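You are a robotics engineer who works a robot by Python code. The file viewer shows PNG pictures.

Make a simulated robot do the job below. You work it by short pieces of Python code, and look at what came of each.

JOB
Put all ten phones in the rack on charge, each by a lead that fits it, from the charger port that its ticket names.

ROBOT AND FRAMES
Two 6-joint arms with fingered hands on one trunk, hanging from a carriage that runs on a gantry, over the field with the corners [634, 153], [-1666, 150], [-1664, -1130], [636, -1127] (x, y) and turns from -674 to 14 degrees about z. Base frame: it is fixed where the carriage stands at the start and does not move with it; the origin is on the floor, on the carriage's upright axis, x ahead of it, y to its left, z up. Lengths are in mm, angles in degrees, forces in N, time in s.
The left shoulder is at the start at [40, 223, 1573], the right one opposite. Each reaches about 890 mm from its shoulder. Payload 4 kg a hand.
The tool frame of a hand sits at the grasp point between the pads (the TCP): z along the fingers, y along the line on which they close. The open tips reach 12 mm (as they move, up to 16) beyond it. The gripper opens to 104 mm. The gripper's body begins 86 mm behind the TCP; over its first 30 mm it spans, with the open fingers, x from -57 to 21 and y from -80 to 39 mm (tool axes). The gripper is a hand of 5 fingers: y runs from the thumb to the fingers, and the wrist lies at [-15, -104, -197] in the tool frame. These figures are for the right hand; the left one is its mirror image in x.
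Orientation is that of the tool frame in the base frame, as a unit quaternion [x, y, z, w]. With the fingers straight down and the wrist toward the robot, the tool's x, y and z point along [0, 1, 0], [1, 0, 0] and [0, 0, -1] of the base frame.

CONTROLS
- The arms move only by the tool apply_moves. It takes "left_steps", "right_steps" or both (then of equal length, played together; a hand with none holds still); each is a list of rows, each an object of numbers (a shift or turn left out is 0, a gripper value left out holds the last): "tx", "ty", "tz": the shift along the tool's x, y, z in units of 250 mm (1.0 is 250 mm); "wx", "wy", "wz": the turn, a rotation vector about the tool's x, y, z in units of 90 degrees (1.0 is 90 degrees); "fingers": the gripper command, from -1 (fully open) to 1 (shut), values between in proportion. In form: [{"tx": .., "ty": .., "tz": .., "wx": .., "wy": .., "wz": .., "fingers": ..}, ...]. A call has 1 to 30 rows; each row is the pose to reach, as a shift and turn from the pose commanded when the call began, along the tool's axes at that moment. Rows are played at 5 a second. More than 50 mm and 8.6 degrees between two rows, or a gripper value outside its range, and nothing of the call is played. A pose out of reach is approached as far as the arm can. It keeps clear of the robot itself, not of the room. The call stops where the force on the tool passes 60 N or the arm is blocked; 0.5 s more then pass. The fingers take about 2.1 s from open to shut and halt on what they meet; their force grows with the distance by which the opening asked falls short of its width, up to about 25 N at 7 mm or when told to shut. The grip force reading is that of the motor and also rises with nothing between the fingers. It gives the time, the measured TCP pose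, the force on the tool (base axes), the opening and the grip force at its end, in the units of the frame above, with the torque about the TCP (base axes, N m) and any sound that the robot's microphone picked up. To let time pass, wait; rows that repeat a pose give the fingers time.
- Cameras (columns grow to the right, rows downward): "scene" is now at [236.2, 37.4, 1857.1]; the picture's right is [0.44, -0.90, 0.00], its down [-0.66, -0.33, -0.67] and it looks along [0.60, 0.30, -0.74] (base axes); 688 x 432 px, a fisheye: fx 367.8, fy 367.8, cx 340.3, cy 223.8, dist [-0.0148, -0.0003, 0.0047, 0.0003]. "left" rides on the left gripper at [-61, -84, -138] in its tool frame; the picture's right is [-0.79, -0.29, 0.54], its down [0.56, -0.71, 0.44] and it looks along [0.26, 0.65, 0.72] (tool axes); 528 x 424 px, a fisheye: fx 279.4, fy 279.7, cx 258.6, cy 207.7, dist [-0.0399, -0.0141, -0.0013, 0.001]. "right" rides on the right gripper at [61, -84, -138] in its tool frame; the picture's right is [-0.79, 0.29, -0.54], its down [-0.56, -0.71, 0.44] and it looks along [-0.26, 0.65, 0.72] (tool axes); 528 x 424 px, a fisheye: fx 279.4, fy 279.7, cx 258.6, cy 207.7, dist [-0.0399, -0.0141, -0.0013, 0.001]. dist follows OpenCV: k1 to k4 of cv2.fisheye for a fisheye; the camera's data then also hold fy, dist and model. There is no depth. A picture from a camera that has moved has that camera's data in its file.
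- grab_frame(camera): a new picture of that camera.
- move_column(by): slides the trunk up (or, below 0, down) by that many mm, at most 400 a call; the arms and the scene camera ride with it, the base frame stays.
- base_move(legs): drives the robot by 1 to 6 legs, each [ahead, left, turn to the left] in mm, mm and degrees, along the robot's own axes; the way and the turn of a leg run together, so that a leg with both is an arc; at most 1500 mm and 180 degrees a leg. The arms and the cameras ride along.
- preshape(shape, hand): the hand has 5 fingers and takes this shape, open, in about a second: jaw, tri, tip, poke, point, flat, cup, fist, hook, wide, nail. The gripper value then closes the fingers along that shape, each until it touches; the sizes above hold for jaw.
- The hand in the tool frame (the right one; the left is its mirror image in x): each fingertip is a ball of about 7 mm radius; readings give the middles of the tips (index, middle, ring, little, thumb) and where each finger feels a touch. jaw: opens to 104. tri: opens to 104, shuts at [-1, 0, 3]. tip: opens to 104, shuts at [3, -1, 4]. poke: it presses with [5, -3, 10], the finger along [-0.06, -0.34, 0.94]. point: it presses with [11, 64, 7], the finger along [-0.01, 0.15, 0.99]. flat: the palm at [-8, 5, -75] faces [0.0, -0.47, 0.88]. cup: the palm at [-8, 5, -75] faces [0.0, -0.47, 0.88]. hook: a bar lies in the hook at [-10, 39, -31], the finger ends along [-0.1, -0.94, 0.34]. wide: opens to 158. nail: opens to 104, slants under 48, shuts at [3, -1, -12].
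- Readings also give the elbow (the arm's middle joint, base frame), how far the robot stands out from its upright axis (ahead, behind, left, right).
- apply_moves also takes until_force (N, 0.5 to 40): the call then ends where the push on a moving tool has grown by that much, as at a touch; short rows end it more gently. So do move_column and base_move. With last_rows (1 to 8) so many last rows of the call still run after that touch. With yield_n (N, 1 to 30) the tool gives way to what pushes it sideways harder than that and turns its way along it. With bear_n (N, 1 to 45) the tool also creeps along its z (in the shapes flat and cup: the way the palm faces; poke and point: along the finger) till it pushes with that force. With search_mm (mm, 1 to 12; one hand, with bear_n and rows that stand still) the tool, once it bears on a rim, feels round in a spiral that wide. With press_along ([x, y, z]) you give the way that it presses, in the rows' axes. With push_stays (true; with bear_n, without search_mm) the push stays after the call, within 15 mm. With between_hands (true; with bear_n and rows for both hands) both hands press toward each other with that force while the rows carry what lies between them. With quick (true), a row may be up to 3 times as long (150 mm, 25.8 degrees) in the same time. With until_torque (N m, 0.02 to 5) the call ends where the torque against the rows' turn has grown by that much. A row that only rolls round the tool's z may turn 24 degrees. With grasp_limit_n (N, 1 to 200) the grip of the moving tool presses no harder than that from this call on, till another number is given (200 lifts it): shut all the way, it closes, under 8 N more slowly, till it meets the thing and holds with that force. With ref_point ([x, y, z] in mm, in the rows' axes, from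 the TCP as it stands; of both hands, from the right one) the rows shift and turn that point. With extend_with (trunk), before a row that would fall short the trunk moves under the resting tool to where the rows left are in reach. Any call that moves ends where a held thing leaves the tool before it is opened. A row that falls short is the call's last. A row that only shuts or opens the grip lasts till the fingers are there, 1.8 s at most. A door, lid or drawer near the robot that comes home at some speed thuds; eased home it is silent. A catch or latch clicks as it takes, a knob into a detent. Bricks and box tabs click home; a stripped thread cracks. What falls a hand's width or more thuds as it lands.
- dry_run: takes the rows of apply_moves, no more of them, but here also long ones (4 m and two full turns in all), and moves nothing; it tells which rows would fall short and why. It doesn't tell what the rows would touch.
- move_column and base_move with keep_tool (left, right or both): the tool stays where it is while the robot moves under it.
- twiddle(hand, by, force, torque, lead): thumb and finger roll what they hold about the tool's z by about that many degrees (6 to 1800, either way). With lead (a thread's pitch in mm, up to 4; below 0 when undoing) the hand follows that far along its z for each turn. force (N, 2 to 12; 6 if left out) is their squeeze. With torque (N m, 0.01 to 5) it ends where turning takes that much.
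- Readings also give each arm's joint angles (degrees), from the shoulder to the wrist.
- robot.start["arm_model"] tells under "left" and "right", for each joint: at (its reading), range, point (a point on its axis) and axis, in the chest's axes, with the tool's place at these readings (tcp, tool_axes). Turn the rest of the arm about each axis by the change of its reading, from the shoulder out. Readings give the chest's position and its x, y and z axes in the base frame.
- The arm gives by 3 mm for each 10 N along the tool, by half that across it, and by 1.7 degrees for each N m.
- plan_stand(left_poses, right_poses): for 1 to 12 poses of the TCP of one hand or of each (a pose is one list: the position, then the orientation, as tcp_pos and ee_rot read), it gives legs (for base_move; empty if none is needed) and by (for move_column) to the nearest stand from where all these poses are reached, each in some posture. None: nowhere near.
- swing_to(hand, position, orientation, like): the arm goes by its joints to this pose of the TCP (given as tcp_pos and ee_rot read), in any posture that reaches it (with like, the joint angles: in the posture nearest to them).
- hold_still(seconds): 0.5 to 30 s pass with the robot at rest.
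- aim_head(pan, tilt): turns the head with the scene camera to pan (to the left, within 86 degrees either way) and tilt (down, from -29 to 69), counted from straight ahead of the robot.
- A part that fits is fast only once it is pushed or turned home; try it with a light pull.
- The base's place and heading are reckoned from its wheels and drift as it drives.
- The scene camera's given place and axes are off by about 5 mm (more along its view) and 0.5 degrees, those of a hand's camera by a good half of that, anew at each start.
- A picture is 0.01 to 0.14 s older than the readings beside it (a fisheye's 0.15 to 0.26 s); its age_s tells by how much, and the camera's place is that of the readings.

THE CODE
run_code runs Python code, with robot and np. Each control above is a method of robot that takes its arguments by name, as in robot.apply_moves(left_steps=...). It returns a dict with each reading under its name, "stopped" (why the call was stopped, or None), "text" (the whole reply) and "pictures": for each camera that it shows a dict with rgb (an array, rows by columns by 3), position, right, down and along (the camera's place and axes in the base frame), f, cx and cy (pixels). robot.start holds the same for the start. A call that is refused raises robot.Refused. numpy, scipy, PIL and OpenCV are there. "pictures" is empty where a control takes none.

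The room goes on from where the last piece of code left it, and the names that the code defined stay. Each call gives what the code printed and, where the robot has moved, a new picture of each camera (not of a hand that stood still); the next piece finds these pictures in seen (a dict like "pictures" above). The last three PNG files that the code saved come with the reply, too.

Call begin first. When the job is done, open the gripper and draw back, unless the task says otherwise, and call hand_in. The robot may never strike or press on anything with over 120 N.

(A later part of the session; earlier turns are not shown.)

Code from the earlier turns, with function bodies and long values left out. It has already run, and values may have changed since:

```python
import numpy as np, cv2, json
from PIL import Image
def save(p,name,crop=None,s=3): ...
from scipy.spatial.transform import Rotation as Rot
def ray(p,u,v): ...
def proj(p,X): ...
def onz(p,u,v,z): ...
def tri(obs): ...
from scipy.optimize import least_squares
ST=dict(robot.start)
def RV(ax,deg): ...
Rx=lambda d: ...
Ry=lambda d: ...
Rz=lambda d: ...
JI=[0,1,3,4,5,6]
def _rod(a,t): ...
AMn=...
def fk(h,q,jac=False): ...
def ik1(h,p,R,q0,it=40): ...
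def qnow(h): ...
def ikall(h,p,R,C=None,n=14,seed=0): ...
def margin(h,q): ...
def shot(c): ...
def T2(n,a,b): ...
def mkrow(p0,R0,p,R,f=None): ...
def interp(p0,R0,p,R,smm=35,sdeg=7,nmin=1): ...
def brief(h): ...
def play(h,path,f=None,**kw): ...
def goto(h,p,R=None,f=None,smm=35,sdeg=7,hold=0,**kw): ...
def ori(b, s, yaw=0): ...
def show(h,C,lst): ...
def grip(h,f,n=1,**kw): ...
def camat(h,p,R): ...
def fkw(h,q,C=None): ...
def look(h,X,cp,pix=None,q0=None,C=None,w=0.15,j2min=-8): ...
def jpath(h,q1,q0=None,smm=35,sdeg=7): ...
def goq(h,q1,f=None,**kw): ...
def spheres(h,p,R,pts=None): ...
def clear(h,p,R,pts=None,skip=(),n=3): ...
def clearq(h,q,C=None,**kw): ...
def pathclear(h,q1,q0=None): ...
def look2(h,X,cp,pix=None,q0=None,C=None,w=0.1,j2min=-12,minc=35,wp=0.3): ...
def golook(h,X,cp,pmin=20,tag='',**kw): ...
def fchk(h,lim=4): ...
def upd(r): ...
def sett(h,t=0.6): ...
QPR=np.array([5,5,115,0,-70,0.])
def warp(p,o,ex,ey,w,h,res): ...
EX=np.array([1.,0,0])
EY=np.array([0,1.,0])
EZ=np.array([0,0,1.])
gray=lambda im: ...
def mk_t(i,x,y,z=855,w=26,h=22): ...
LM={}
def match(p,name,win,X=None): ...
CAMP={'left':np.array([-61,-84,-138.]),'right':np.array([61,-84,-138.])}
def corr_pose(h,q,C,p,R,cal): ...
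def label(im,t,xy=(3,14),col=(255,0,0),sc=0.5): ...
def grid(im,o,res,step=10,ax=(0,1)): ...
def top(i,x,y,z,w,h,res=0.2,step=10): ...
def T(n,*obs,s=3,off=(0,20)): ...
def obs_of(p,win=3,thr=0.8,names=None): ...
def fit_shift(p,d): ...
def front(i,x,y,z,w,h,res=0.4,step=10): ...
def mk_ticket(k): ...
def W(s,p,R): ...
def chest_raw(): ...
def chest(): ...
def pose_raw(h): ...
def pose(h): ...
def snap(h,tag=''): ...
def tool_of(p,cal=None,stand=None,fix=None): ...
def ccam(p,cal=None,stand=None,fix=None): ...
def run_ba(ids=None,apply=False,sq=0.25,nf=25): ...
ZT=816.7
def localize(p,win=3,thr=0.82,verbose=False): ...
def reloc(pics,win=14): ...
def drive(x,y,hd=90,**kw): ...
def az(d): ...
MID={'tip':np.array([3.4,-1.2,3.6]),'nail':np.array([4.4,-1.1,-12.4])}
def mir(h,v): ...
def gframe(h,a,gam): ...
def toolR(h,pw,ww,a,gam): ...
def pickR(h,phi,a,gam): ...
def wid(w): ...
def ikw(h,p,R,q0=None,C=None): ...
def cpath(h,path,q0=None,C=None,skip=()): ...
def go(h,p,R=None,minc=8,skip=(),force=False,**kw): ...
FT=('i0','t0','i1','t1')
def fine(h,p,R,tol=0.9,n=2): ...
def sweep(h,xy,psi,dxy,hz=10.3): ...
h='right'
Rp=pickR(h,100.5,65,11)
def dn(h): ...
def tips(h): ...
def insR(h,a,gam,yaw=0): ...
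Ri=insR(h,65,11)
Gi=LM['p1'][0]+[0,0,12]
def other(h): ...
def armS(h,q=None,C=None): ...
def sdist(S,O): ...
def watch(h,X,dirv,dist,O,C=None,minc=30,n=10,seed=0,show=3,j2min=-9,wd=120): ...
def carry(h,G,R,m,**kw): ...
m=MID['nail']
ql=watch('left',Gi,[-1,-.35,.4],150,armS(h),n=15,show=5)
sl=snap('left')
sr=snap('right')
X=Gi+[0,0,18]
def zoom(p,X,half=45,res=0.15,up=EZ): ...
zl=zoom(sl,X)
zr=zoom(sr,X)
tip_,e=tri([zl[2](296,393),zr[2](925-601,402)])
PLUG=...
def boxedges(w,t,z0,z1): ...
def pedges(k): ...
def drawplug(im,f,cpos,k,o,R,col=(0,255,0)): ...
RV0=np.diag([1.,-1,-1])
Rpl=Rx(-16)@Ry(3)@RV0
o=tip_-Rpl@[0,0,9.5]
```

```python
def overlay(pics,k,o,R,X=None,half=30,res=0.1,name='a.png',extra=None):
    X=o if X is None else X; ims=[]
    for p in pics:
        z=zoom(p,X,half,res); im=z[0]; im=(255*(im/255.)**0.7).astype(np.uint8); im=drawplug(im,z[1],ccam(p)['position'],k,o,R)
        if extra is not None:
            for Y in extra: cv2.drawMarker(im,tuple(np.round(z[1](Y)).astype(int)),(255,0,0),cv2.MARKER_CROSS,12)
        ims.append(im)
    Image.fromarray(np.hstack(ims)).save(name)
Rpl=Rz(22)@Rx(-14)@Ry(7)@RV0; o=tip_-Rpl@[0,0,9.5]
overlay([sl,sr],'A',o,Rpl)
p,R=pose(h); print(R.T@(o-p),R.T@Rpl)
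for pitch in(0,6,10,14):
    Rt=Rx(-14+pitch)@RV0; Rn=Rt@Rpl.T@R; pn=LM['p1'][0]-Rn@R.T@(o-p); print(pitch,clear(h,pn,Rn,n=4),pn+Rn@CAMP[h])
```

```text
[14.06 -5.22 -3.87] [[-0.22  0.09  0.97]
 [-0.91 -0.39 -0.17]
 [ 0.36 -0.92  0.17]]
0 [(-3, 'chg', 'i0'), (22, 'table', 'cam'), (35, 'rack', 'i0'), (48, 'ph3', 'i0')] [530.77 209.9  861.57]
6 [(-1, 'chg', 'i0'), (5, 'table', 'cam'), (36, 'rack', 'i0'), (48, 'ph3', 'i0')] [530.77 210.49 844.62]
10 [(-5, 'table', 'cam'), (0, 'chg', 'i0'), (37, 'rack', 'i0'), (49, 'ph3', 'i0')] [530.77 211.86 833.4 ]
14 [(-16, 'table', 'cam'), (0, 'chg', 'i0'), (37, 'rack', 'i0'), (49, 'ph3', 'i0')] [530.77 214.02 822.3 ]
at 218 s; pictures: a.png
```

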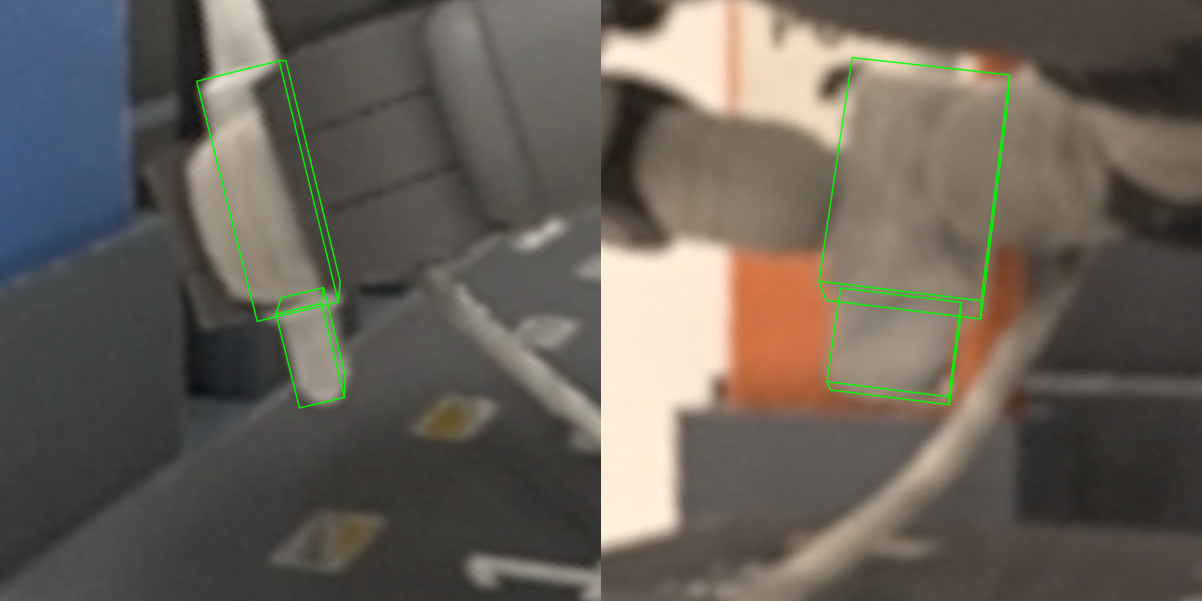

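```python
HELD=dict(k='A',o=R.T@(o-p),R=R.T@Rpl)
def plug_now(h):
    p,R=pose(h); return p+R@HELD['o'],R@HELD['R']
def hand_for(tip,Rp):
    R=Rp@HELD['R'].T; return np.array(tip,float)-R@(HELD['o']+HELD['R']@[0,0,PLUG[HELD['k']]['shell'][2]]),R
def tipm(): return HELD['o']+HELD['R']@[0,0,PLUG[HELD['k']]['shell'][2]]
PT=LM['p1'][0]
pn,Rn=hand_for(PT+[0,0,5],Rx(-8)@RV0); print(cpath(h,interp(*pose(h),pn,Rn),skip=FT))
carry(h,PT+[0,0,6],Rn,tipm(),minc=2); sett(h,0.5); print(brief(h),tips(h))
sl=snap('left'); sr=snap('right'); localize(sl,4,verbose=True); localize(sr,4,verbose=True)
overlay([sl,sr],'A',*plug_now(h),extra=[PT])
```

```text
{'E': np.float64(0.1), 'j2': -12, 'mg': 11, 'cl': (20, 'table', 'cam'), 'q': array([   6.,  -12.,   80.,   53.,  -14., -141.])}
right: p=[517.35 380.29 888.2 ] F=[-0.8, 0.1, -0.1] w=6.3 gf=6.6 q=[   6.2  -12.1   80.3   53.4  -14.5 -141.7] stop=None ([[6.3, 9.0, -11.9], [0.3, -16.6, -11.3]], [[2.6, 3.3, -6.3], [-0.2, -11.0, -4.2]])
loc 33 left 4 [-0.63  0.47  0.67 -0.06 -0.16  0.27] 0.27
at 220 s; pictures: scene, right, a.png
```

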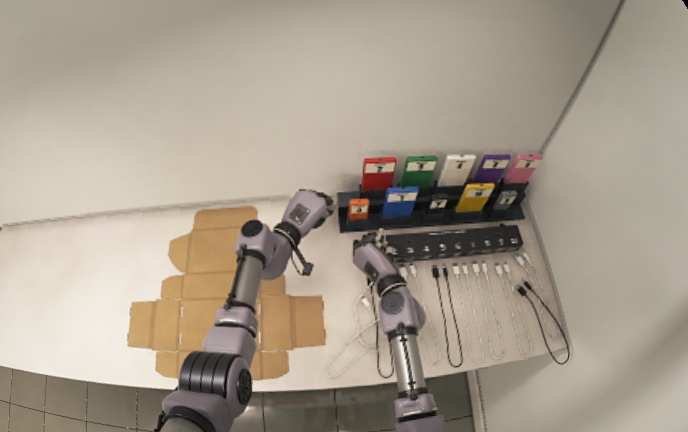

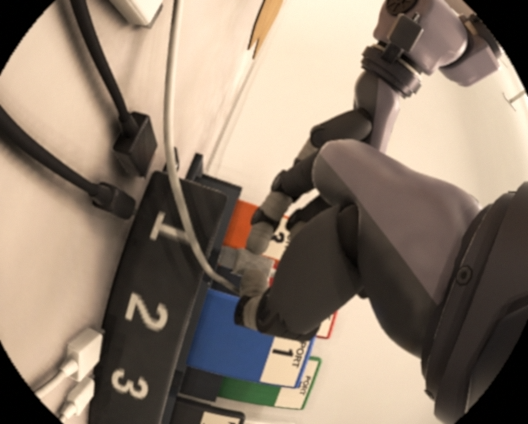

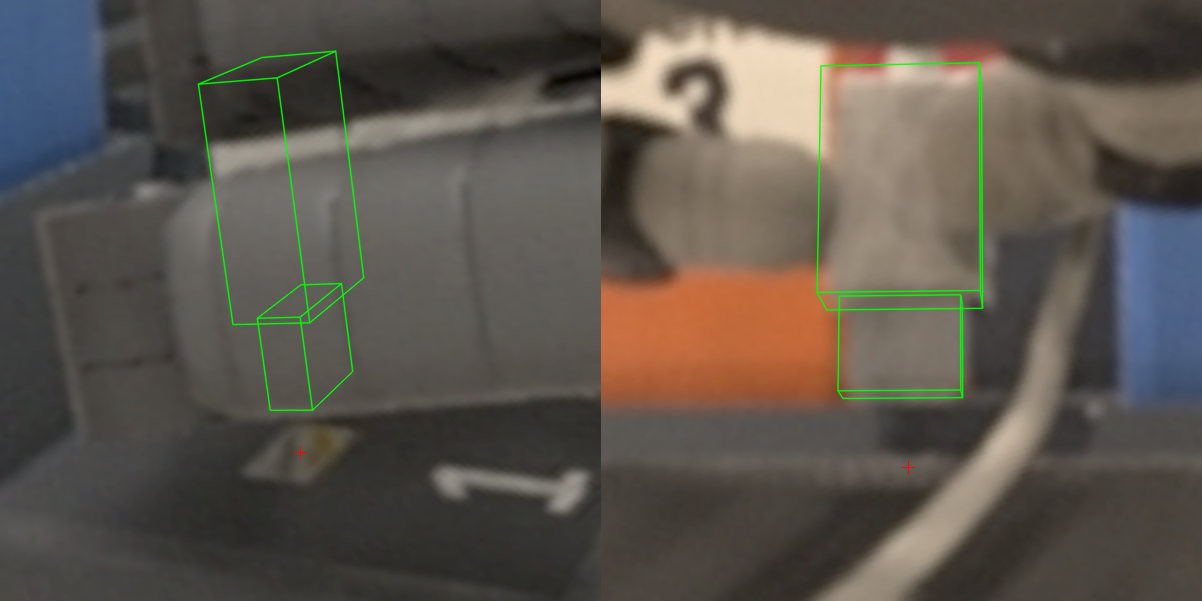

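```python
p,R=pose(h); p=p+[-1,0,0]
r=play(h,interp(p,R,p+[0,0,-14],R,smm=1),until_force=3); print(brief(h),tips(h),plug_now(h)[0]-PT); print([l for l in r['text'].split('\n')[-4:]])
sl=snap('left'); sr=snap('right'); localize(sl,4)
overlay([sl,sr],'A',*plug_now(h),extra=[PT])
```

```text
STOPPED stopped in row 11 (right hand): the force on the tool changed by as much as was asked; the commanded pose now lies on the row's line, as far along as the tool got
right: p=[516.72 382.04 877.43] F=[0.4, 1.1, -2.1] w=5.9 gf=9.9 q=[   7.   -11.4   78.3   58.3  -13.8 -146. ] stop=stopped in row 11 (right hand): the force on the tool changed by as much as was asked; the commanded pose now lies on the row's line, as far along as the tool got ([[6.3, 9.0, -11.9], [-0.5, -15.6, -12.7]], [[3.2, 4.0, -6.4], [-0.4, -12.7, -4.1]]) [-1.25  1.48  5.87]
['chest position: [387.3, -240.1, 1383.9]', 'chest axes: [[-0.0001, 1.0, 0.0], [-1.0, -0.0001, 0.0001], [0.0001, 0.0, 1.0]]', 'head pan, tilt: [-5.0, 60.0]', "stopped in row 11 (right hand): the force on the tool changed by as much as was asked; the commanded pose now lies on the row's line, as far along as the tool got"]
at 223 s; pictures: scene, right, a.png
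```

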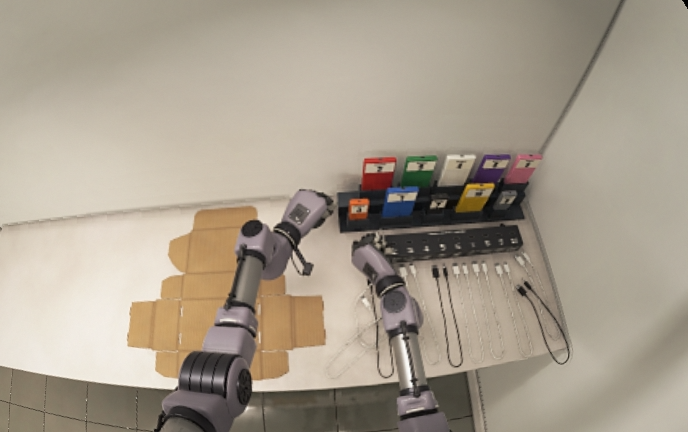

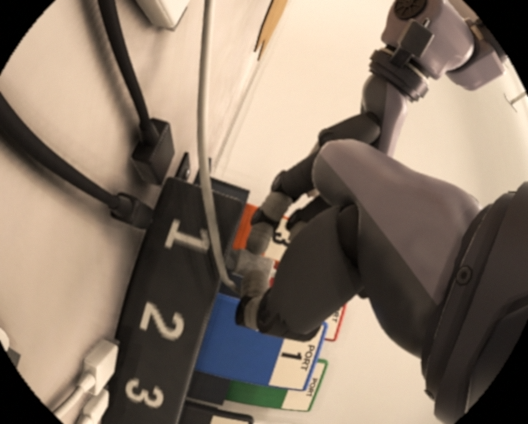

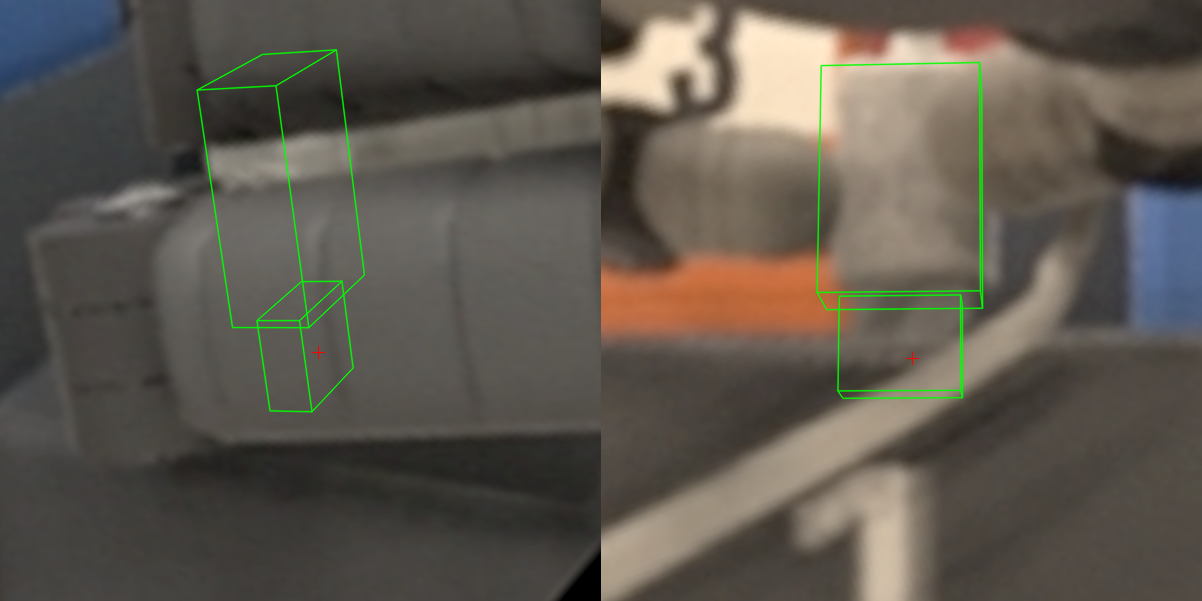

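```python
print(ST['right_touch'],ST['right_moment'])
def tail(r,n=4): return [l for l in r['text'].split('\n') if not l.startswith(('time_s','left_','right_','trunk','robot x','stands','chest','head','left joints','right joints'))]
t0=ST['time_s']
r=upd(robot.apply_moves(right_steps=[dict()]*10,bear_n=7,press_along=dn(h),search_mm=3)); print(tail(r),ST['time_s']-t0)
print(brief(h),ST['right_touch'],plug_now(h)[0]-PT)
sl=snap('left'); sr=snap('right'); localize(sl,4)
overlay([sl,sr],'A',*plug_now(h),extra=[PT])
```

```text
[[3.2, 4.0, -6.4], None, None, None, [-0.4, -12.7, -4.1]] [0.0, -0.02, -0.01]
["right hand out of reach, approached as far as the arm can: row 10 (row 10: the arm would meet the robot's body; short by 0.0 mm and 0.0 degrees)", 'the right tool went since the first touch: [-2.3, 3.6, -5.0]', 'stopped in row 10 (right hand): it sank and bears again, or is held from two sides; the commanded pose is now the measured one'] 13.0
right: p=[513.95 387.39 871.85] F=[-0.2, 1.2, 2.8] w=1.2 gf=12.9 q=[   8.4  -12.3   75.9   51.6  -13.4 -139.5] stop=stopped in row 10 (right hand): it sank and bears again, or is held from two sides; the commanded pose is now the measured one [[2.3, 1.8, -6.8], None, None, None, [-1.9, -13.2, -1.6]] [-4.14  6.37  0.61]
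at 236 s; pictures: scene, right, a.png
```

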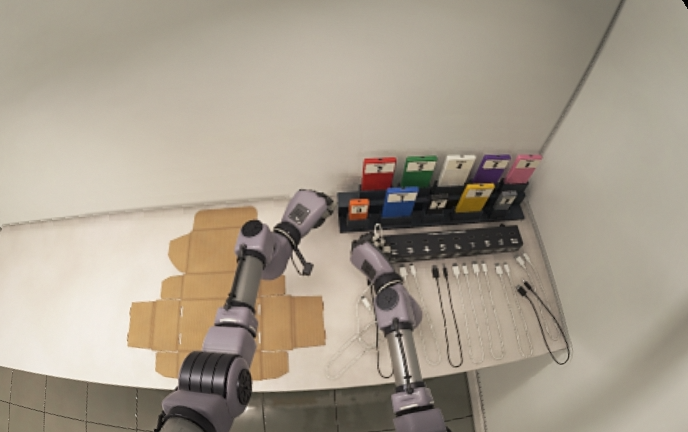

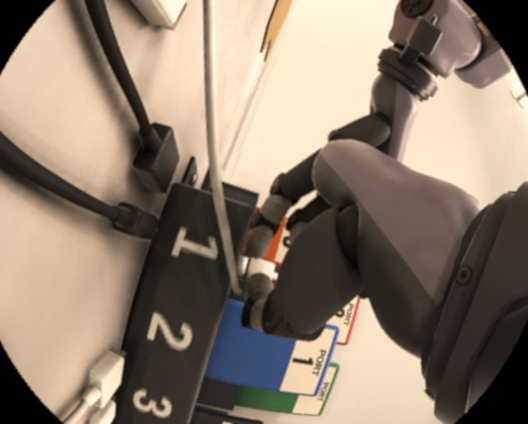

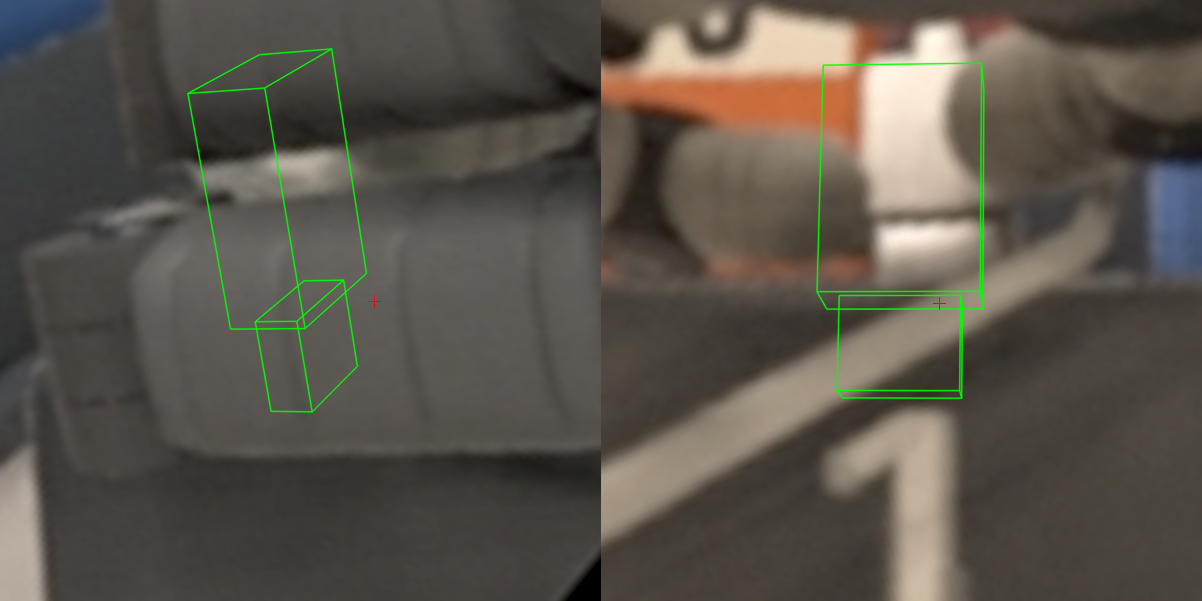

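```python
p,R=pose(h); play(h,[(p+[0,0,z],R) for z in(4,10,18,28,38)]); print(brief(h),tips(h))
p,R=pose(h); play(h,interp(p,R,p+[5,-10,0],Rz(22)@R)); print(brief(h),tips(h))
sl=snap('left'); sr=snap('right'); localize(sl,4)
overlay([sl,sr],'A',*plug_now(h),half=45,res=.15)
```

```text
right: p=[515.76 385.4  872.96] F=[0.0, 0.1, 1.0] w=0.7 gf=6.5 q=[   8.3  -12.4   76.2   51.1  -13.5 -139.1] stop=None ([[5.7, 5.0, -12.0], [-3.4, -15.6, -10.3]], [[2.0, 3.1, -7.8], [-3.1, -12.5, -2.1]])
right: p=[516.81 374.91 873.54] F=[-4.7, -0.6, 4.3] w=0.4 gf=13.1 q=[   9.9   -0.4   77.    75.5  -37.5 -154.6] stop=None ([[5.4, 6.7, -9.4], [-3.0, -13.8, -10.6]], [[2.0, 5.2, -4.6], [-4.2, -9.8, -2.7]])
at 238 s; pictures: scene, right, a.png
```

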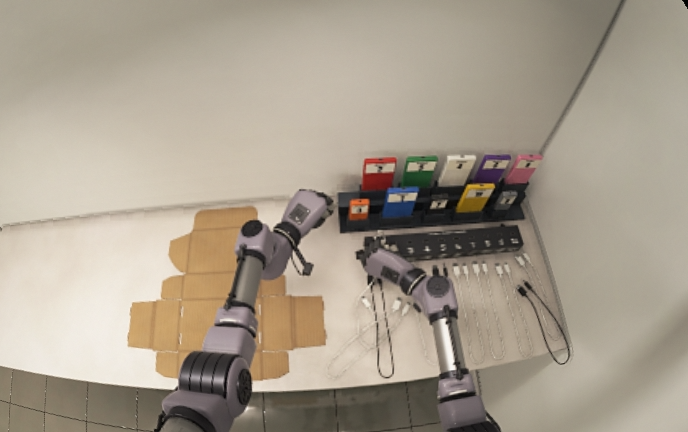

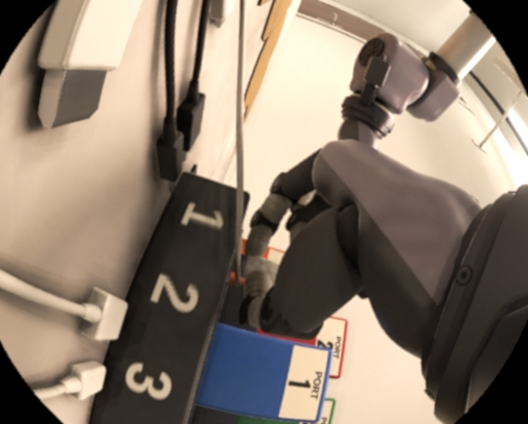

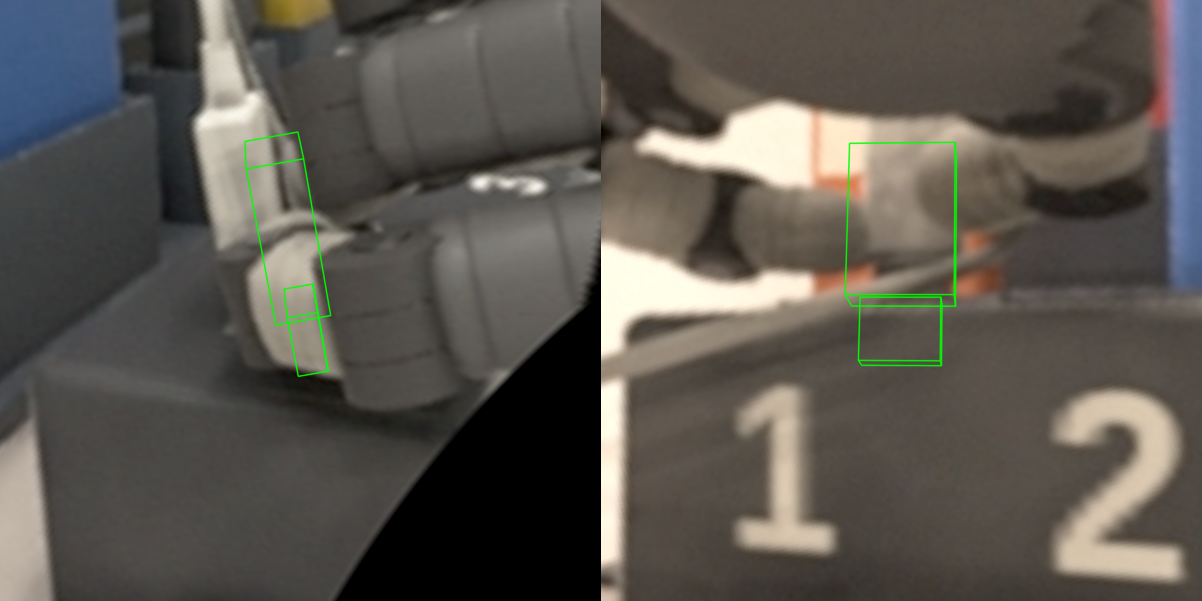

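```python
class Short(Exception): pass
def play(h,path,f=None,quiet=False,**kw):
    r=None
    for i in range(0,len(path),30):
        p0,R0=pose(h)
        rows=[mkrow(p0,R0,p,R,f) for p,R in path[i:i+30]]
        r=upd(robot.apply_moves(**{h+'_steps':rows},**kw)); t=tail(r)
        if any('out of reach' in l for l in t): raise Short(str(t))
        if t and not quiet: print('  >',[l[:110] for l in t])
        if r['stopped']: break
    return r
p,R=pose(h); play(h,[(p+[0,0,z],R) for z in(4,10,18,28,38)]); print(brief(h),tips(h))
sl=snap('left'); sr=snap('right'); localize(sl,4)
overlay([sl,sr],'A',*plug_now(h),half=45,res=.15)
```

```text
right: p=[520.2  377.2  910.82] F=[0.6, -0.1, 0.6] w=0.3 gf=13.8 q=[   8.3   -1.4   85.5   65.8  -39.7 -143.8] stop=None ([[6.5, -1.0, -12.5], [-1.3, -5.4, -15.0]], None)
at 239 s; pictures: scene, right, a.png
```

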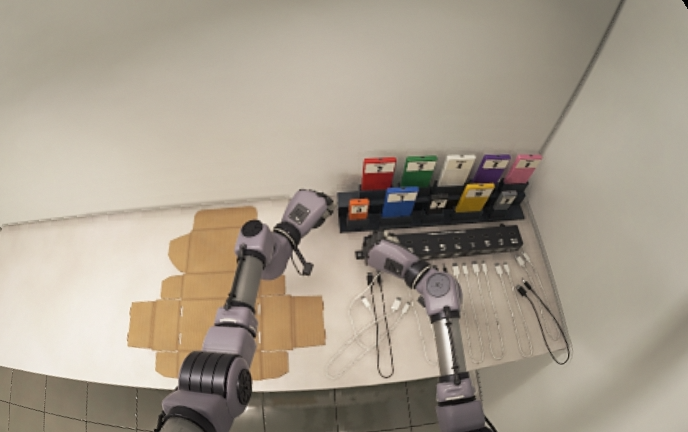

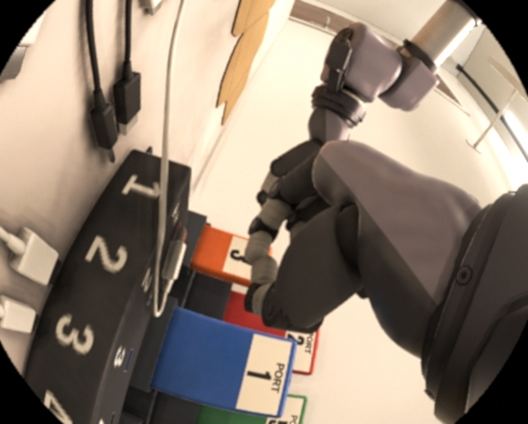

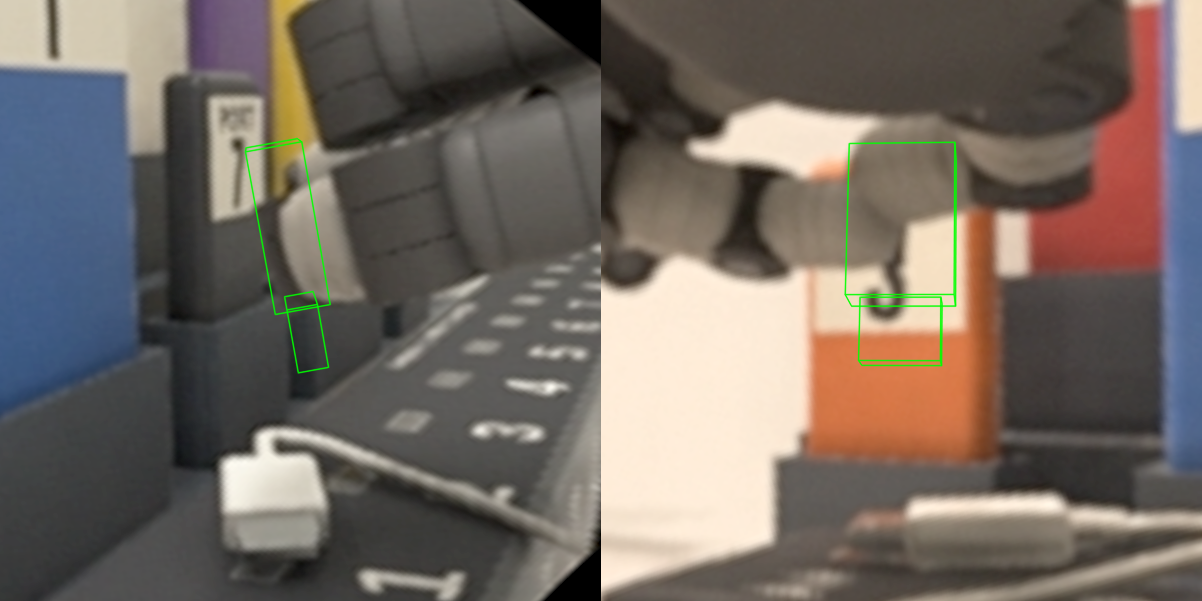

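```python
upd(robot.preshape(shape='tri',hand='right')); grip('right',wid(30),2)
p,R=pose('right'); go('right',p+[30,-40,70],R)
MID['tri']=np.array([-1.3,-0.6,3.7])
def handover_frames(Gp,azi,pit,rol,a=15,gamP=12,sep=12.):
    "Gp: left pinch point. returns left and right tool poses and the plug axes"
    Q=Rz(azi)@Ry(pit)@Rx(rol); pd=Q[:,0]; up=Q[:,2]; n=Q[:,1]
    RP=toolR('left',pd,up,-90,gamP); RI=toolR('right',pd,-n,a,0)
    return (Gp-RP@mir('left',MID['nail']),RP),(Gp-sep*pd-RI@MID['tri'],RI),Q
C=(np.array([400,-240,1383.]),Rz(90)); out=[]
for fw in(430,500):
  for lat in(-30,0,30):
    for z in(970,1020):
      for azi in(120,135,150,165):
        for pit in(0,25):
          for rol in(0,30):
            (pP,RP),(pI,RI),Q=handover_frames(np.array([400+lat,-240+fw,z],float),azi,pit,rol)
            for q0 in([5,0,80,110,-60,-100],[5,0,70,-60,50,50]):
                qP,e=ikw('left',pP,RP,q0,C)
                if e>1 or qP[1]<-8: continue
                qI,e=ikw('right',pI,RI,[5,0,100,-30,-60,0],C)
                if e>1 or qI[1]<-8: continue
                cl=min(clearq('left',qP,C)[0][0],clearq('right',qI,C)[0][0])
                if cl>25: out.append((min(margin('left',qP),margin('right',qI)),fw,lat,z,azi,pit,rol,np.round(qP),np.round(qI),cl))
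print(len(out))
out.sort(key=lambda a:-a[0])
for o_ in out[:25]: print(o_)
print(RP[:,2],Q[:,1])
```

```text
0
[ 0.43  0.78 -0.45] [-0.43 -0.78  0.45]
at 244 s; pictures: scene, right
```

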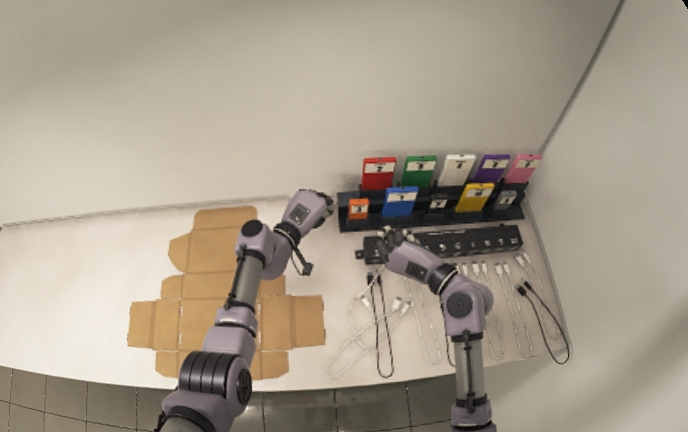

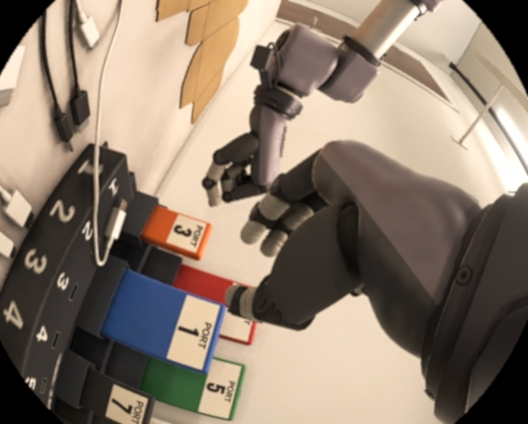

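```python
def rel_hand(a=15,gamP=12,sep=12.):
    (pP,RP),(pI,RI),Q=handover_frames(np.zeros(3),0,0,0,a,gamP,sep); return RP.T@(pI-pP),RP.T@RI,RP.T@Q
tr,Rr,Qr=rel_hand()
def opt_ho(qP0,qI0,C,wup=20):
    rg=np.vstack([AMn['left']['rg'][JI],AMn['right']['rg'][JI]]).copy(); rg[:,0]+=12; rg[:,1]-=12; rg[[1,7],0]=-8; rg[[2,8],0]=35
    def res(x):
        pP,RP,a=fkw('left',x[:6],C); pI,RI,b=fkw('right',x[6:],C); Q=RP@Qr; SP=spheres('left',pP,RP,a); SI=spheres('right',pI,RI,b)
        return np.r_[(pP+RP@tr-pI)*3,Rot.from_matrix(RP@Rr@RI.T).as_rotvec()*600,wup*(Q[:,2]-EZ),.05*(x-np.r_[qP0,qI0]),.1*(pP[2]-960),.1*(pP[1]-270),
                     np.maximum(0,ZT+45-(SP[:,2]-SP[:,3])),np.maximum(0,ZT+45-(SI[:,2]-SI[:,3]))]
    s=least_squares(res,np.clip(np.r_[qP0,qI0],rg[:,0]+.1,rg[:,1]-.1),bounds=(rg[:,0],rg[:,1]),max_nfev=100); x=s.x
    pP,RP,a=fkw('left',x[:6],C); pI,RI,b=fkw('right',x[6:],C); Q=RP@Qr
    print(int(s.cost),np.round(x[:6]),np.round(x[6:]),'err',np.linalg.norm(pP+RP@tr-pI).round(1),'p',np.round(pP),'dir',Q[:,0],'up',Q[:,2],'n',Q[:,1]); return x
for qP0 in([10,0,80,60,-60,-100],[10,0,80,120,-60,-100],[10,0,70,-60,50,50],[10,0,80,0,40,0]):
    for qI0 in([10,0,90,0,-60,0],[10,0,90,70,-60,0],[10,0,90,90,-60,-90],[10,0,70,-90,50,90]):
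        opt_ho(qP0,qI0,C)
```

```text
99 [  -0.   -8.   82.  136.  -47. -160.] [ -2.  -8.  90. 100. -35.  -2.] err 0.1 p [ 394.  304. 1004.] dir [-0.81  0.31  0.5 ] up [ 0.51 -0.07  0.86] n [-0.3  -0.95  0.1 ]
87 [  -1.   -8.   82.  136.  -47. -160.] [ -3.  -8.  90. 101. -35.  -3.] err 0.1 p [ 394.  300. 1005.] dir [-0.8   0.31  0.51] up [ 0.51 -0.08  0.86] n [-0.31 -0.95  0.1 ]
78 [  14.   -8.   66.  119.  -65. -134.] [-10.  -8.  93. 152. -13. -57.] err 0.1 p [ 466.  309. 1000.] dir [-0.55  0.7   0.45] up [ 0.39 -0.26  0.88] n [-0.73 -0.67  0.13]
160 [  22.   -8.   50.  148.  -48. -160.] [ 16.  -8.  55. -74.  30. 160.] err 0.5 p [413. 414. 992.] dir [-0.87  0.41  0.29] up [0.34 0.06 0.94] n [-0.36 -0.91  0.19]
92 [  -0.   -8.   81.  137.  -47. -160.] [ -2.  -8.  90. 100. -35.  -2.] err 0.1 p [ 395.  305. 1005.] dir [-0.81  0.31  0.5 ] up [ 0.51 -0.08  0.86] n [-0.31 -0.95  0.1 ]
80 [  -1.   -8.   82.  136.  -48. -160.] [ -2.  -8.  90. 101. -35.  -3.] err 0.1 p [ 395.  301. 1006.] dir [-0.8   0.31  0.51] up [ 0.51 -0.08  0.86] n [-0.31 -0.95  0.09]
74 [  14.   -8.   66.  120.  -65. -134.] [-10.  -8.  93. 152. -12. -57.] err 0.1 p [ 466.  310. 1002.] dir [-0.56  0.7   0.45] up [ 0.38 -0.26  0.89] n [-0.74 -0.66  0.12]
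152 [  22.   -8.   49.  148.  -48. -160.] [ 16.  -8.  55. -74.  29. 160.] err 0.5 p [414. 414. 993.] dir [-0.87  0.41  0.29] up [0.34 0.06 0.94] n [-0.36 -0.91  0.19]
373 [  15.   -8.   69. -152.   10.  120.] [ 37.  -8.  35.  87. -48.  38.] err 1.0 p [327. 425. 947.] dir [-0.79  0.38  0.49] up [0.6  0.64 0.48] n [ 0.13 -0.67  0.73]
406 [ 30.  -8.  35. -47.  64.   3.] [ 30.  -8.  35. 152. -47. -48.] err 3.3 p [ 367.  436. 1043.] dir [-0.61  0.35  0.71] up [ 0.67 -0.25  0.7 ] n [-0.43 -0.9   0.08]
401 [ 29.  -8.  35. -47.  65.   2.] [ 30.  -8.  35. 152. -49. -49.] err 3.4 p [ 366.  433. 1047.] dir [-0.62  0.34  0.71] up [ 0.66 -0.27  0.7 ] n [-0.43 -0.9   0.06]
20618 [ 25.  -8.  35. -50.  47.  24.] [ 23.  -8.  35. -64.  35. 160.] err 48.0 p [360. 424. 942.] dir [-0.7   0.62  0.37] up [0.57 0.16 0.8 ] n [-0.44 -0.77  0.47]
402 [  15.   -8.   69. -152.   10.  120.] [ 37.  -8.  35.  87. -48.  38.] err 1.0 p [327. 425. 948.] dir [-0.78  0.38  0.49] up [0.61 0.64 0.48] n [ 0.13 -0.67  0.73]
407 [ 29.  -8.  35. -47.  65.   2.] [ 30.  -8.  35. 152. -48. -48.] err 3.4 p [ 366.  433. 1046.] dir [-0.62  0.34  0.71] up [ 0.66 -0.27  0.7 ] n [-0.43 -0.9   0.06]
402 [ 29.  -8.  35. -46.  66.   1.] [ 30.  -8.  35. 152. -49. -49.] err 3.4 p [ 365.  431. 1050.] dir [-0.63  0.32  0.71] up [ 0.65 -0.28  0.7 ] n [-0.43 -0.9   0.03]
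20622 [ 25.  -8.  35. -50.  47.  24.] [ 23.  -8.  35. -64.  35. 160.] err 48.0 p [360. 424. 942.] dir [-0.7   0.62  0.37] up [0.57 0.16 0.8 ] n [-0.44 -0.77  0.47]
at 244 s; pictures: none, as the robot has not moved
```

```python
def rel_hand(a=15,gamP=12,sep=13.,sg=1):
    pd,n,up=EX,EY,EZ; RP=toolR('left',pd,up,-90,gamP); RI=toolR('right',pd,-n*sg,a,0)
    pP=-RP@mir('left',MID['nail']); pI=-sep*pd-RI@MID['tri']; return RP.T@(pI-pP),RP.T@RI,RP.T
def opt_ho(qP0,qI0,C,wup=25,j2=-7):
    rg=np.vstack([AMn['left']['rg'][JI],AMn['right']['rg'][JI]]).copy(); rg[:,0]+=15; rg[:,1]-=15; rg[[1,7],0]=j2; rg[[2,8],0]=35; rg[[4,10],1]=-25
    def res(x):
        pP,RP,a=fkw('left',x[:6],C); pI,RI,b=fkw('right',x[6:],C); Q=RP@Qr; SP=spheres('left',pP,RP,a); SI=spheres('right',pI,RI,b)
        return np.r_[(pP+RP@tr-pI)*3,Rot.from_matrix(RP@Rr@RI.T).as_rotvec()*600,wup*Q[2,1],.03*(x-np.r_[qP0,qI0]),.1*(pP[2]-950),.1*(pP[1]-260),
                     np.maximum(0,ZT+45-(SP[:,2]-SP[:,3])),np.maximum(0,ZT+45-(SI[:,2]-SI[:,3]))]
    s=least_squares(res,np.clip(np.r_[qP0,qI0],rg[:,0]+.1,rg[:,1]-.1),bounds=(rg[:,0],rg[:,1]),max_nfev=100); x=s.x
    pP,RP,a=fkw('left',x[:6],C); pI,RI,b=fkw('right',x[6:],C); Q=RP@Qr
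    print(int(s.cost),np.round(x[:6]),np.round(x[6:]),'err',np.linalg.norm(pP+RP@tr-pI).round(1),'p',np.round(pP),'dir',Q[:,0],'up',Q[:,2],'n',Q[:,1]); return x
for sg,a in((1,15),(1,0),(1,-15),(-1,15)):
    tr,Rr,Qr=rel_hand(a=a,sg=sg); print(sg,a)
    for qP0 in([10,0,80,60,-60,-100],[10,0,80,120,-60,-100],[10,0,80,0,-60,0]):
        for qI0 in([10,0,90,90,-60,0],[10,0,90,90,-60,-120],[10,0,90,90,-60,100]):
            opt_ho(qP0,qI0,C)
```

```text
1 15
31 [   4.   -7.   78.  127.  -61. -148.] [ -9.  -7.  91. 135. -28. -38.] err 0.1 p [ 429.  287. 1016.] dir [-0.68  0.48  0.56] up [ 0.48 -0.29  0.83] n [-0.56 -0.83  0.03]
168909 [  58.   -7.   35.   29. -100.  -20.] [  29.   -7.   87.   60. -100. -157.] err 91.9 p [307. 343. 999.] dir [-0.57  0.55 -0.61] up [ 0.81  0.49 -0.31] n [-0.13  0.68  0.73]
38 [   0.   -7.   82.  133.  -55. -157.] [ -6.  -7.  90. 120. -33. -22.] err 0.1 p [ 406.  287. 1018.] dir [-0.75  0.35  0.56] up [ 0.52 -0.22  0.83] n [-0.41 -0.91  0.02]
29 [   4.   -7.   79.  127.  -60. -149.] [ -8.  -7.  91. 133. -28. -36.] err 0.1 p [ 427.  286. 1017.] dir [-0.69  0.46  0.56] up [ 0.48 -0.29  0.83] n [-0.55 -0.84  0.03]
31 [   6.   -7.   76.  125.  -63. -146.] [ -9.  -7.  90. 143. -27. -46.] err 0.1 p [ 438.  288. 1015.] dir [-0.64  0.52  0.56] up [ 0.46 -0.32  0.83] n [-0.61 -0.79  0.03]
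36 [   0.   -7.   82.  133.  -55. -157.] [ -6.  -7.  90. 120. -33. -22.] err 0.1 p [ 406.  287. 1018.] dir [-0.75  0.35  0.56] up [ 0.52 -0.22  0.83] n [-0.41 -0.91  0.02]
45 [   6.   -7.   77.  125.  -62. -147.] [ -9.  -7.  90. 139. -27. -42.] err 0.1 p [ 434.  289. 1015.] dir [-0.66  0.51  0.56] up [ 0.47 -0.31  0.83] n [-0.59 -0.81  0.04]
168814 [  48.   -7.   35.   29. -100.  -20.] [  19.   -7.   87.   60. -100. -157.] err 91.9 p [307. 268. 911.] dir [-0.57  0.44 -0.7 ] up [ 0.81  0.43 -0.39] n [-0.13  0.79  0.6 ]
53 [   3.   -7.   79.  128.  -59. -150.] [ -8.  -7.  91. 131. -29. -34.] err 0.1 p [ 424.  288. 1016.] dir [-0.69  0.45  0.56] up [ 0.49 -0.28  0.83] n [-0.53 -0.85  0.03]
1 0
50 [   6.   -7.   75.  138.  -57. -149.] [ -3.  -7.  85. 137. -33. -38.] err 0.2 p [ 413.  308. 1030.] dir [-0.79  0.46  0.4 ] up [ 0.34 -0.2   0.92] n [-0.51 -0.86  0.  ]
178367 [  60.   -7.   35.   23. -100.  -14.] [  32.   -7.   84.   59. -100. -157.] err 105.6 p [ 291.  357. 1014.] dir [-0.68  0.49 -0.55] up [ 0.73  0.56 -0.4 ] n [-0.12  0.67  0.73]
58 [   5.   -7.   76.  140.  -56. -152.] [ -2.  -7.  84. 133. -34. -33.] err 0.2 p [ 407.  308. 1030.] dir [-0.81  0.42  0.4 ] up [ 0.35 -0.18  0.92] n [-0.46 -0.89 -0.  ]
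47 [   5.   -7.   75.  138.  -57. -150.] [ -3.  -7.  85. 136. -33. -36.] err 0.2 p [ 412.  308. 1030.] dir [-0.8   0.45  0.4 ] up [ 0.34 -0.2   0.92] n [-0.49 -0.87 -0.  ]
50 [   7.   -7.   74.  136.  -58. -147.] [ -3.  -7.  85. 141. -32. -42.] err 0.2 p [ 419.  308. 1030.] dir [-0.77  0.49  0.4 ] up [ 0.33 -0.21  0.92] n [-0.54 -0.84  0.  ]
55 [   4.   -7.   76.  140.  -56. -153.] [ -2.  -7.  84. 132. -35. -32.] err 0.2 p [ 404.  308. 1031.] dir [-0.82  0.41  0.4 ] up [ 0.35 -0.18  0.92] n [-0.45 -0.89 -0.  ]
65 [   7.   -7.   74.  136.  -58. -147.] [ -3.  -7.  84. 140. -32. -41.] err 0.2 p [ 418.  310. 1029.] dir [-0.78  0.49  0.39] up [ 0.34 -0.21  0.92] n [-0.53 -0.85  0.01]
178244 [  48.   -7.   35.   24. -100.  -14.] [  21.   -7.   84.   59. -100. -157.] err 105.4 p [291. 275. 912.] dir [-0.68  0.37 -0.64] up [ 0.73  0.47 -0.5 ] n [-0.12  0.8   0.59]
73 [   6.   -7.   75.  138.  -57. -149.] [ -3.  -7.  84. 136. -33. -37.] err 0.2 p [ 413.  310. 1029.] dir [-0.79  0.46  0.4 ] up [ 0.34 -0.19  0.92] n [-0.5  -0.87  0.01]
1 -15
84 [  11.   -7.   65.  149.  -57. -149.] [  5.  -7.  74. 143. -37. -42.] err 0.3 p [ 403.  344. 1040.] dir [-0.86  0.47  0.21] up [ 0.17 -0.12  0.98] n [-0.49 -0.87 -0.03]
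195942 [  59.   -7.   35.   18. -100.   -8.] [  33.   -7.   80.   58. -100. -157.] err 119.3 p [ 276.  353. 1002.] dir [-0.78  0.38 -0.5 ] up [ 0.62  0.61 -0.5 ] n [-0.11  0.69  0.71]
93 [  11.   -7.   66.  149.  -57. -149.] [  5.  -7.  74. 142. -37. -41.] err 0.3 p [ 401.  345. 1039.] dir [-0.86  0.47  0.2 ] up [ 0.17 -0.12  0.98] n [-0.48 -0.88 -0.02]
81 [  11.   -7.   66.  149.  -57. -149.] [  5.  -7.  74. 142. -38. -42.] err 0.3 p [ 402.  344. 1040.] dir [-0.86  0.47  0.21] up [ 0.17 -0.12  0.98] n [-0.48 -0.87 -0.03]
83 [  12.   -7.   65.  148.  -57. -148.] [  5.  -7.  75. 144. -37. -44.] err 0.3 p [ 405.  344. 1040.] dir [-0.85  0.49  0.21] up [ 0.16 -0.13  0.98] n [-0.5  -0.86 -0.03]
89 [  11.   -7.   66.  149.  -57. -149.] [  5.  -7.  74. 142. -37. -41.] err 0.3 p [ 401.  345. 1039.] dir [-0.86  0.47  0.2 ] up [ 0.17 -0.12  0.98] n [-0.48 -0.88 -0.02]
100 [  12.   -7.   65.  148.  -57. -148.] [  5.  -7.  74. 144. -37. -44.] err 0.3 p [ 406.  345. 1039.] dir [-0.85  0.49  0.2 ] up [ 0.17 -0.12  0.98] n [-0.51 -0.86 -0.02]
195875 [  54.   -7.   35.   18. -100.   -8.] [  29.   -7.   80.   58. -100. -157.] err 119.2 p [276. 323. 963.] dir [-0.78  0.34 -0.52] up [ 0.62  0.57 -0.54] n [-0.11  0.75  0.66]
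108 [  12.   -7.   65.  148.  -57. -149.] [  5.  -7.  74. 143. -37. -42.] err 0.3 p [ 403.  345. 1039.] dir [-0.85  0.48  0.2 ] up [ 0.17 -0.12  0.98] n [-0.49 -0.87 -0.02]
-1 15
26 [ -6.  -7.  90. 123. -38. -82.] [   1.   -7.  107.   72.  -79. -144.] err 0.0 p [399. 265. 986.] dir [-0.56  0.66 -0.51] up [-0.19  0.5   0.85] n [-0.81 -0.57  0.16]
17 [ -6.  -7.  90. 124. -38. -83.] [   1.   -7.  107.   72.  -80. -144.] err 0.0 p [399. 264. 987.] dir [-0.56  0.65 -0.5 ] up [-0.19  0.49  0.85] n [-0.8  -0.57  0.15]
25 [ 14.  -5.  67. 116. -75. -99.] [ -9.  -0.  95. 119. -56. 156.] err 0.0 p [ 458.  260. 1001.] dir [-0.24  0.97  0.07] up [ 0.18 -0.03  0.98] n [-0.95 -0.25  0.17]
24 [ -7.  -7.  90. 129. -35. -88.] [   4.   -7.  104.   73.  -84. -144.] err 0.0 p [389. 265. 987.] dir [-0.61  0.61 -0.51] up [-0.23  0.48  0.85] n [-0.76 -0.63  0.15]
15 [ -8.  -7.  90. 131. -34. -90.] [   4.   -7.  104.   73.  -85. -145.] err 0.0 p [386. 264. 987.] dir [-0.62  0.6  -0.51] up [-0.24  0.47  0.85] n [-0.75 -0.65  0.15]
24 [ 12.   0.  71. 121. -73. -99.] [ -8.  -7.  94. 111. -59. 157.] err 0.0 p [ 408.  260. 1002.] dir [-0.3   0.95  0.08] up [ 0.18 -0.02  0.98] n [-0.94 -0.31  0.17]
33 [ -3.  -7.  88. 117. -42. -76.] [  -3.   -7.  109.   71.  -73. -144.] err 0.0 p [413. 266. 984.] dir [-0.5   0.71 -0.49] up [-0.11  0.51  0.85] n [-0.86 -0.48  0.17]
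24 [ -3.  -7.  88. 117. -43. -76.] [  -3.   -7.  110.   71.  -73. -144.] err 0.0 p [415. 265. 984.] dir [-0.49  0.72 -0.49] up [-0.11  0.5   0.86] n [-0.87 -0.47  0.17]
51 [ -3.  -7.  88. 117. -41. -76.] [  -2.   -7.  109.   71.  -74. -144.] err 0.0 p [412. 267. 983.] dir [-0.5   0.71 -0.5 ] up [-0.12  0.51  0.85] n [-0.86 -0.49  0.17]
at 244 s; pictures: none, as the robot has not moved
```

```python
print(pathclear('right',QPR)); goq('right',QPR)
sl=snap('left'); localize(sl,4,verbose=True)
QPL=np.array([5,5,115,0,-70,0.])
p,R=pose('left'); go('left',p+[-60,-80,80],R); print(pathclear('left',QPL)); goq('left',QPL)
Image.fromarray(top(sl,530,372,866.7,100,70,0.15)).save('a.png')
Rp=pickR('left',180,-90,12)
for X,Y,hd in[(560,-230,70),(520,-260,65),(480,-260,60),(620,-230,80)]:
    C=(np.array([X,Y,1383.]),Rz(hd)); q,e=ikw('left',np.array([527,372,853.]),Rp,[10,0,80,0,-60,0],C); print(X,Y,hd,np.round(q),round(e,1),clearq('left',q,C,skip=FT),clearq('right',QPR,C))
```

```text
(95, 'ph1', 't0')
loc 43 left 4 [ 0.   -0.21 -0.09 -0.12 -0.1   0.19] 0.22
Traceback (most recent call last):
  File "code51", line 5, in <module>
    p,R=pose('left'); go('left',p+[-60,-80,80],R); print(pathclear('left',QPL)); goq('left',QPL)
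                      ~~^^^^^^^^^^^^^^^^^^^^^^^^^
  File "code33", line 25, in go
    return goto(h,p,R,**kw)
  File "code6", line 30, in goto
    r=play(h,path,f,**kw); pp,RR=pose(h)
  File "code47", line 9, in play
    if any('out of reach' in l for l in t): raise Short(str(t))
                                            ^^^^^^^^^^^^^^^^^^^
Short: ["left hand out of reach, approached as far as the arm can: row 3 (row 3: the arm would meet the robot's body; short by 22.0 mm and 0.0 degrees)"]
at 249 s; pictures: scene, right, left
```

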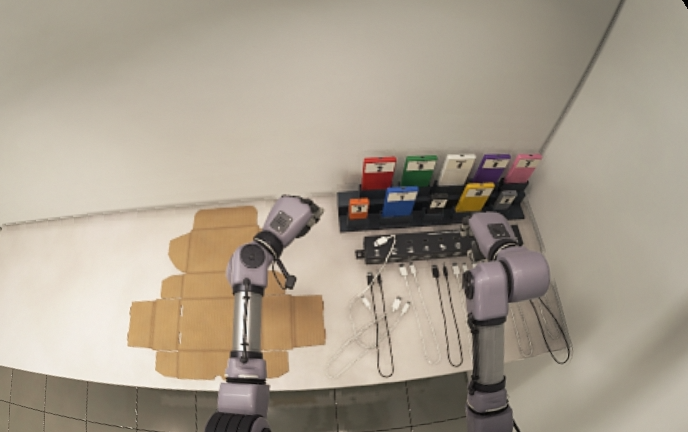

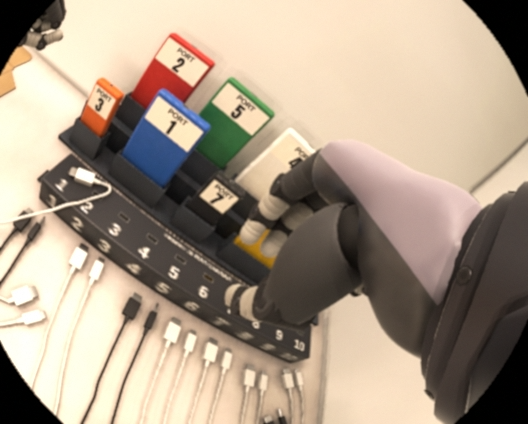

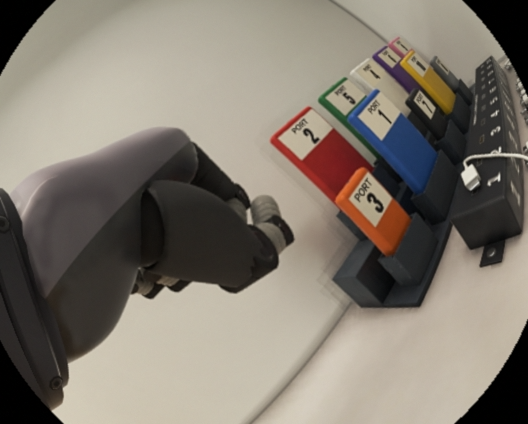

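```python
print(qnow('left'),pathclear('left',QPL)); goq('left',QPL)
Image.fromarray(top(sl,530,372,866.7,100,70,0.15)).save('a.png')
Rp=pickR('left',180,-90,12); print(Rp)
Rp=toolR('left',az(180),az(90),-90,12); print(Rp)
for X,Y,hd in[(560,-230,70),(520,-260,65),(480,-260,60),(620,-230,80)]:
    C=(np.array([X,Y,1383.]),Rz(hd)); q,e=ikw('left',np.array([527,372,853.]),Rp,[10,0,80,0,-60,0],C); print(X,Y,hd,np.round(q),round(e,1),clearq('left',q,C,skip=FT),clearq('right',QPR,C))
```

```text
[ 20.3 -12.   75.   58.6 -35.8 -81.3] (72, 'ph3', 'i0')
[[-0.98 -0.21 -0.  ]
 [-0.21  0.98  0.  ]
 [ 0.    0.   -1.  ]]
[[-0.98 -0.21 -0.  ]
 [-0.21  0.98  0.  ]
 [ 0.    0.   -1.  ]]
560 -230 70 [ 13. -11.  75. -34. -59.  42.] 0.1 [(18, 'chg', 'm'), (20, 'rack', 'i2'), (23, 'ph1', 'i2')] [(-48, 'side', 'wrist'), (177, 'table', 't0'), (232, 'chg', 'i0')]
520 -260 65 [ 18.  -8.  69. -34. -60.  48.] 0.3 [(18, 'chg', 'm'), (20, 'rack', 'i2'), (24, 'ph1', 'i2')] [(-40, 'side', 'palm'), (177, 'table', 't0'), (283, 'chg', 'i0')]
480 -260 60 [ 18.  -7.  69. -36. -62.  53.] 0.0 [(18, 'chg', 'm'), (19, 'rack', 'i2'), (23, 'ph1', 'i2')] [(-35, 'side', 'palm'), (177, 'table', 't0'), (317, 'chg', 'i0')]
620 -230 80 [ 16. -14.  71. -32. -55.  33.] 0.0 [(18, 'chg', 'm'), (19, 'rack', 'i2'), (23, 'ph1', 'i2')] [(-58, 'side', 'wrist'), (177, 'table', 't0'), (181, 'chg', 'i0')]
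at 252 s; pictures: scene, left, a.png
```

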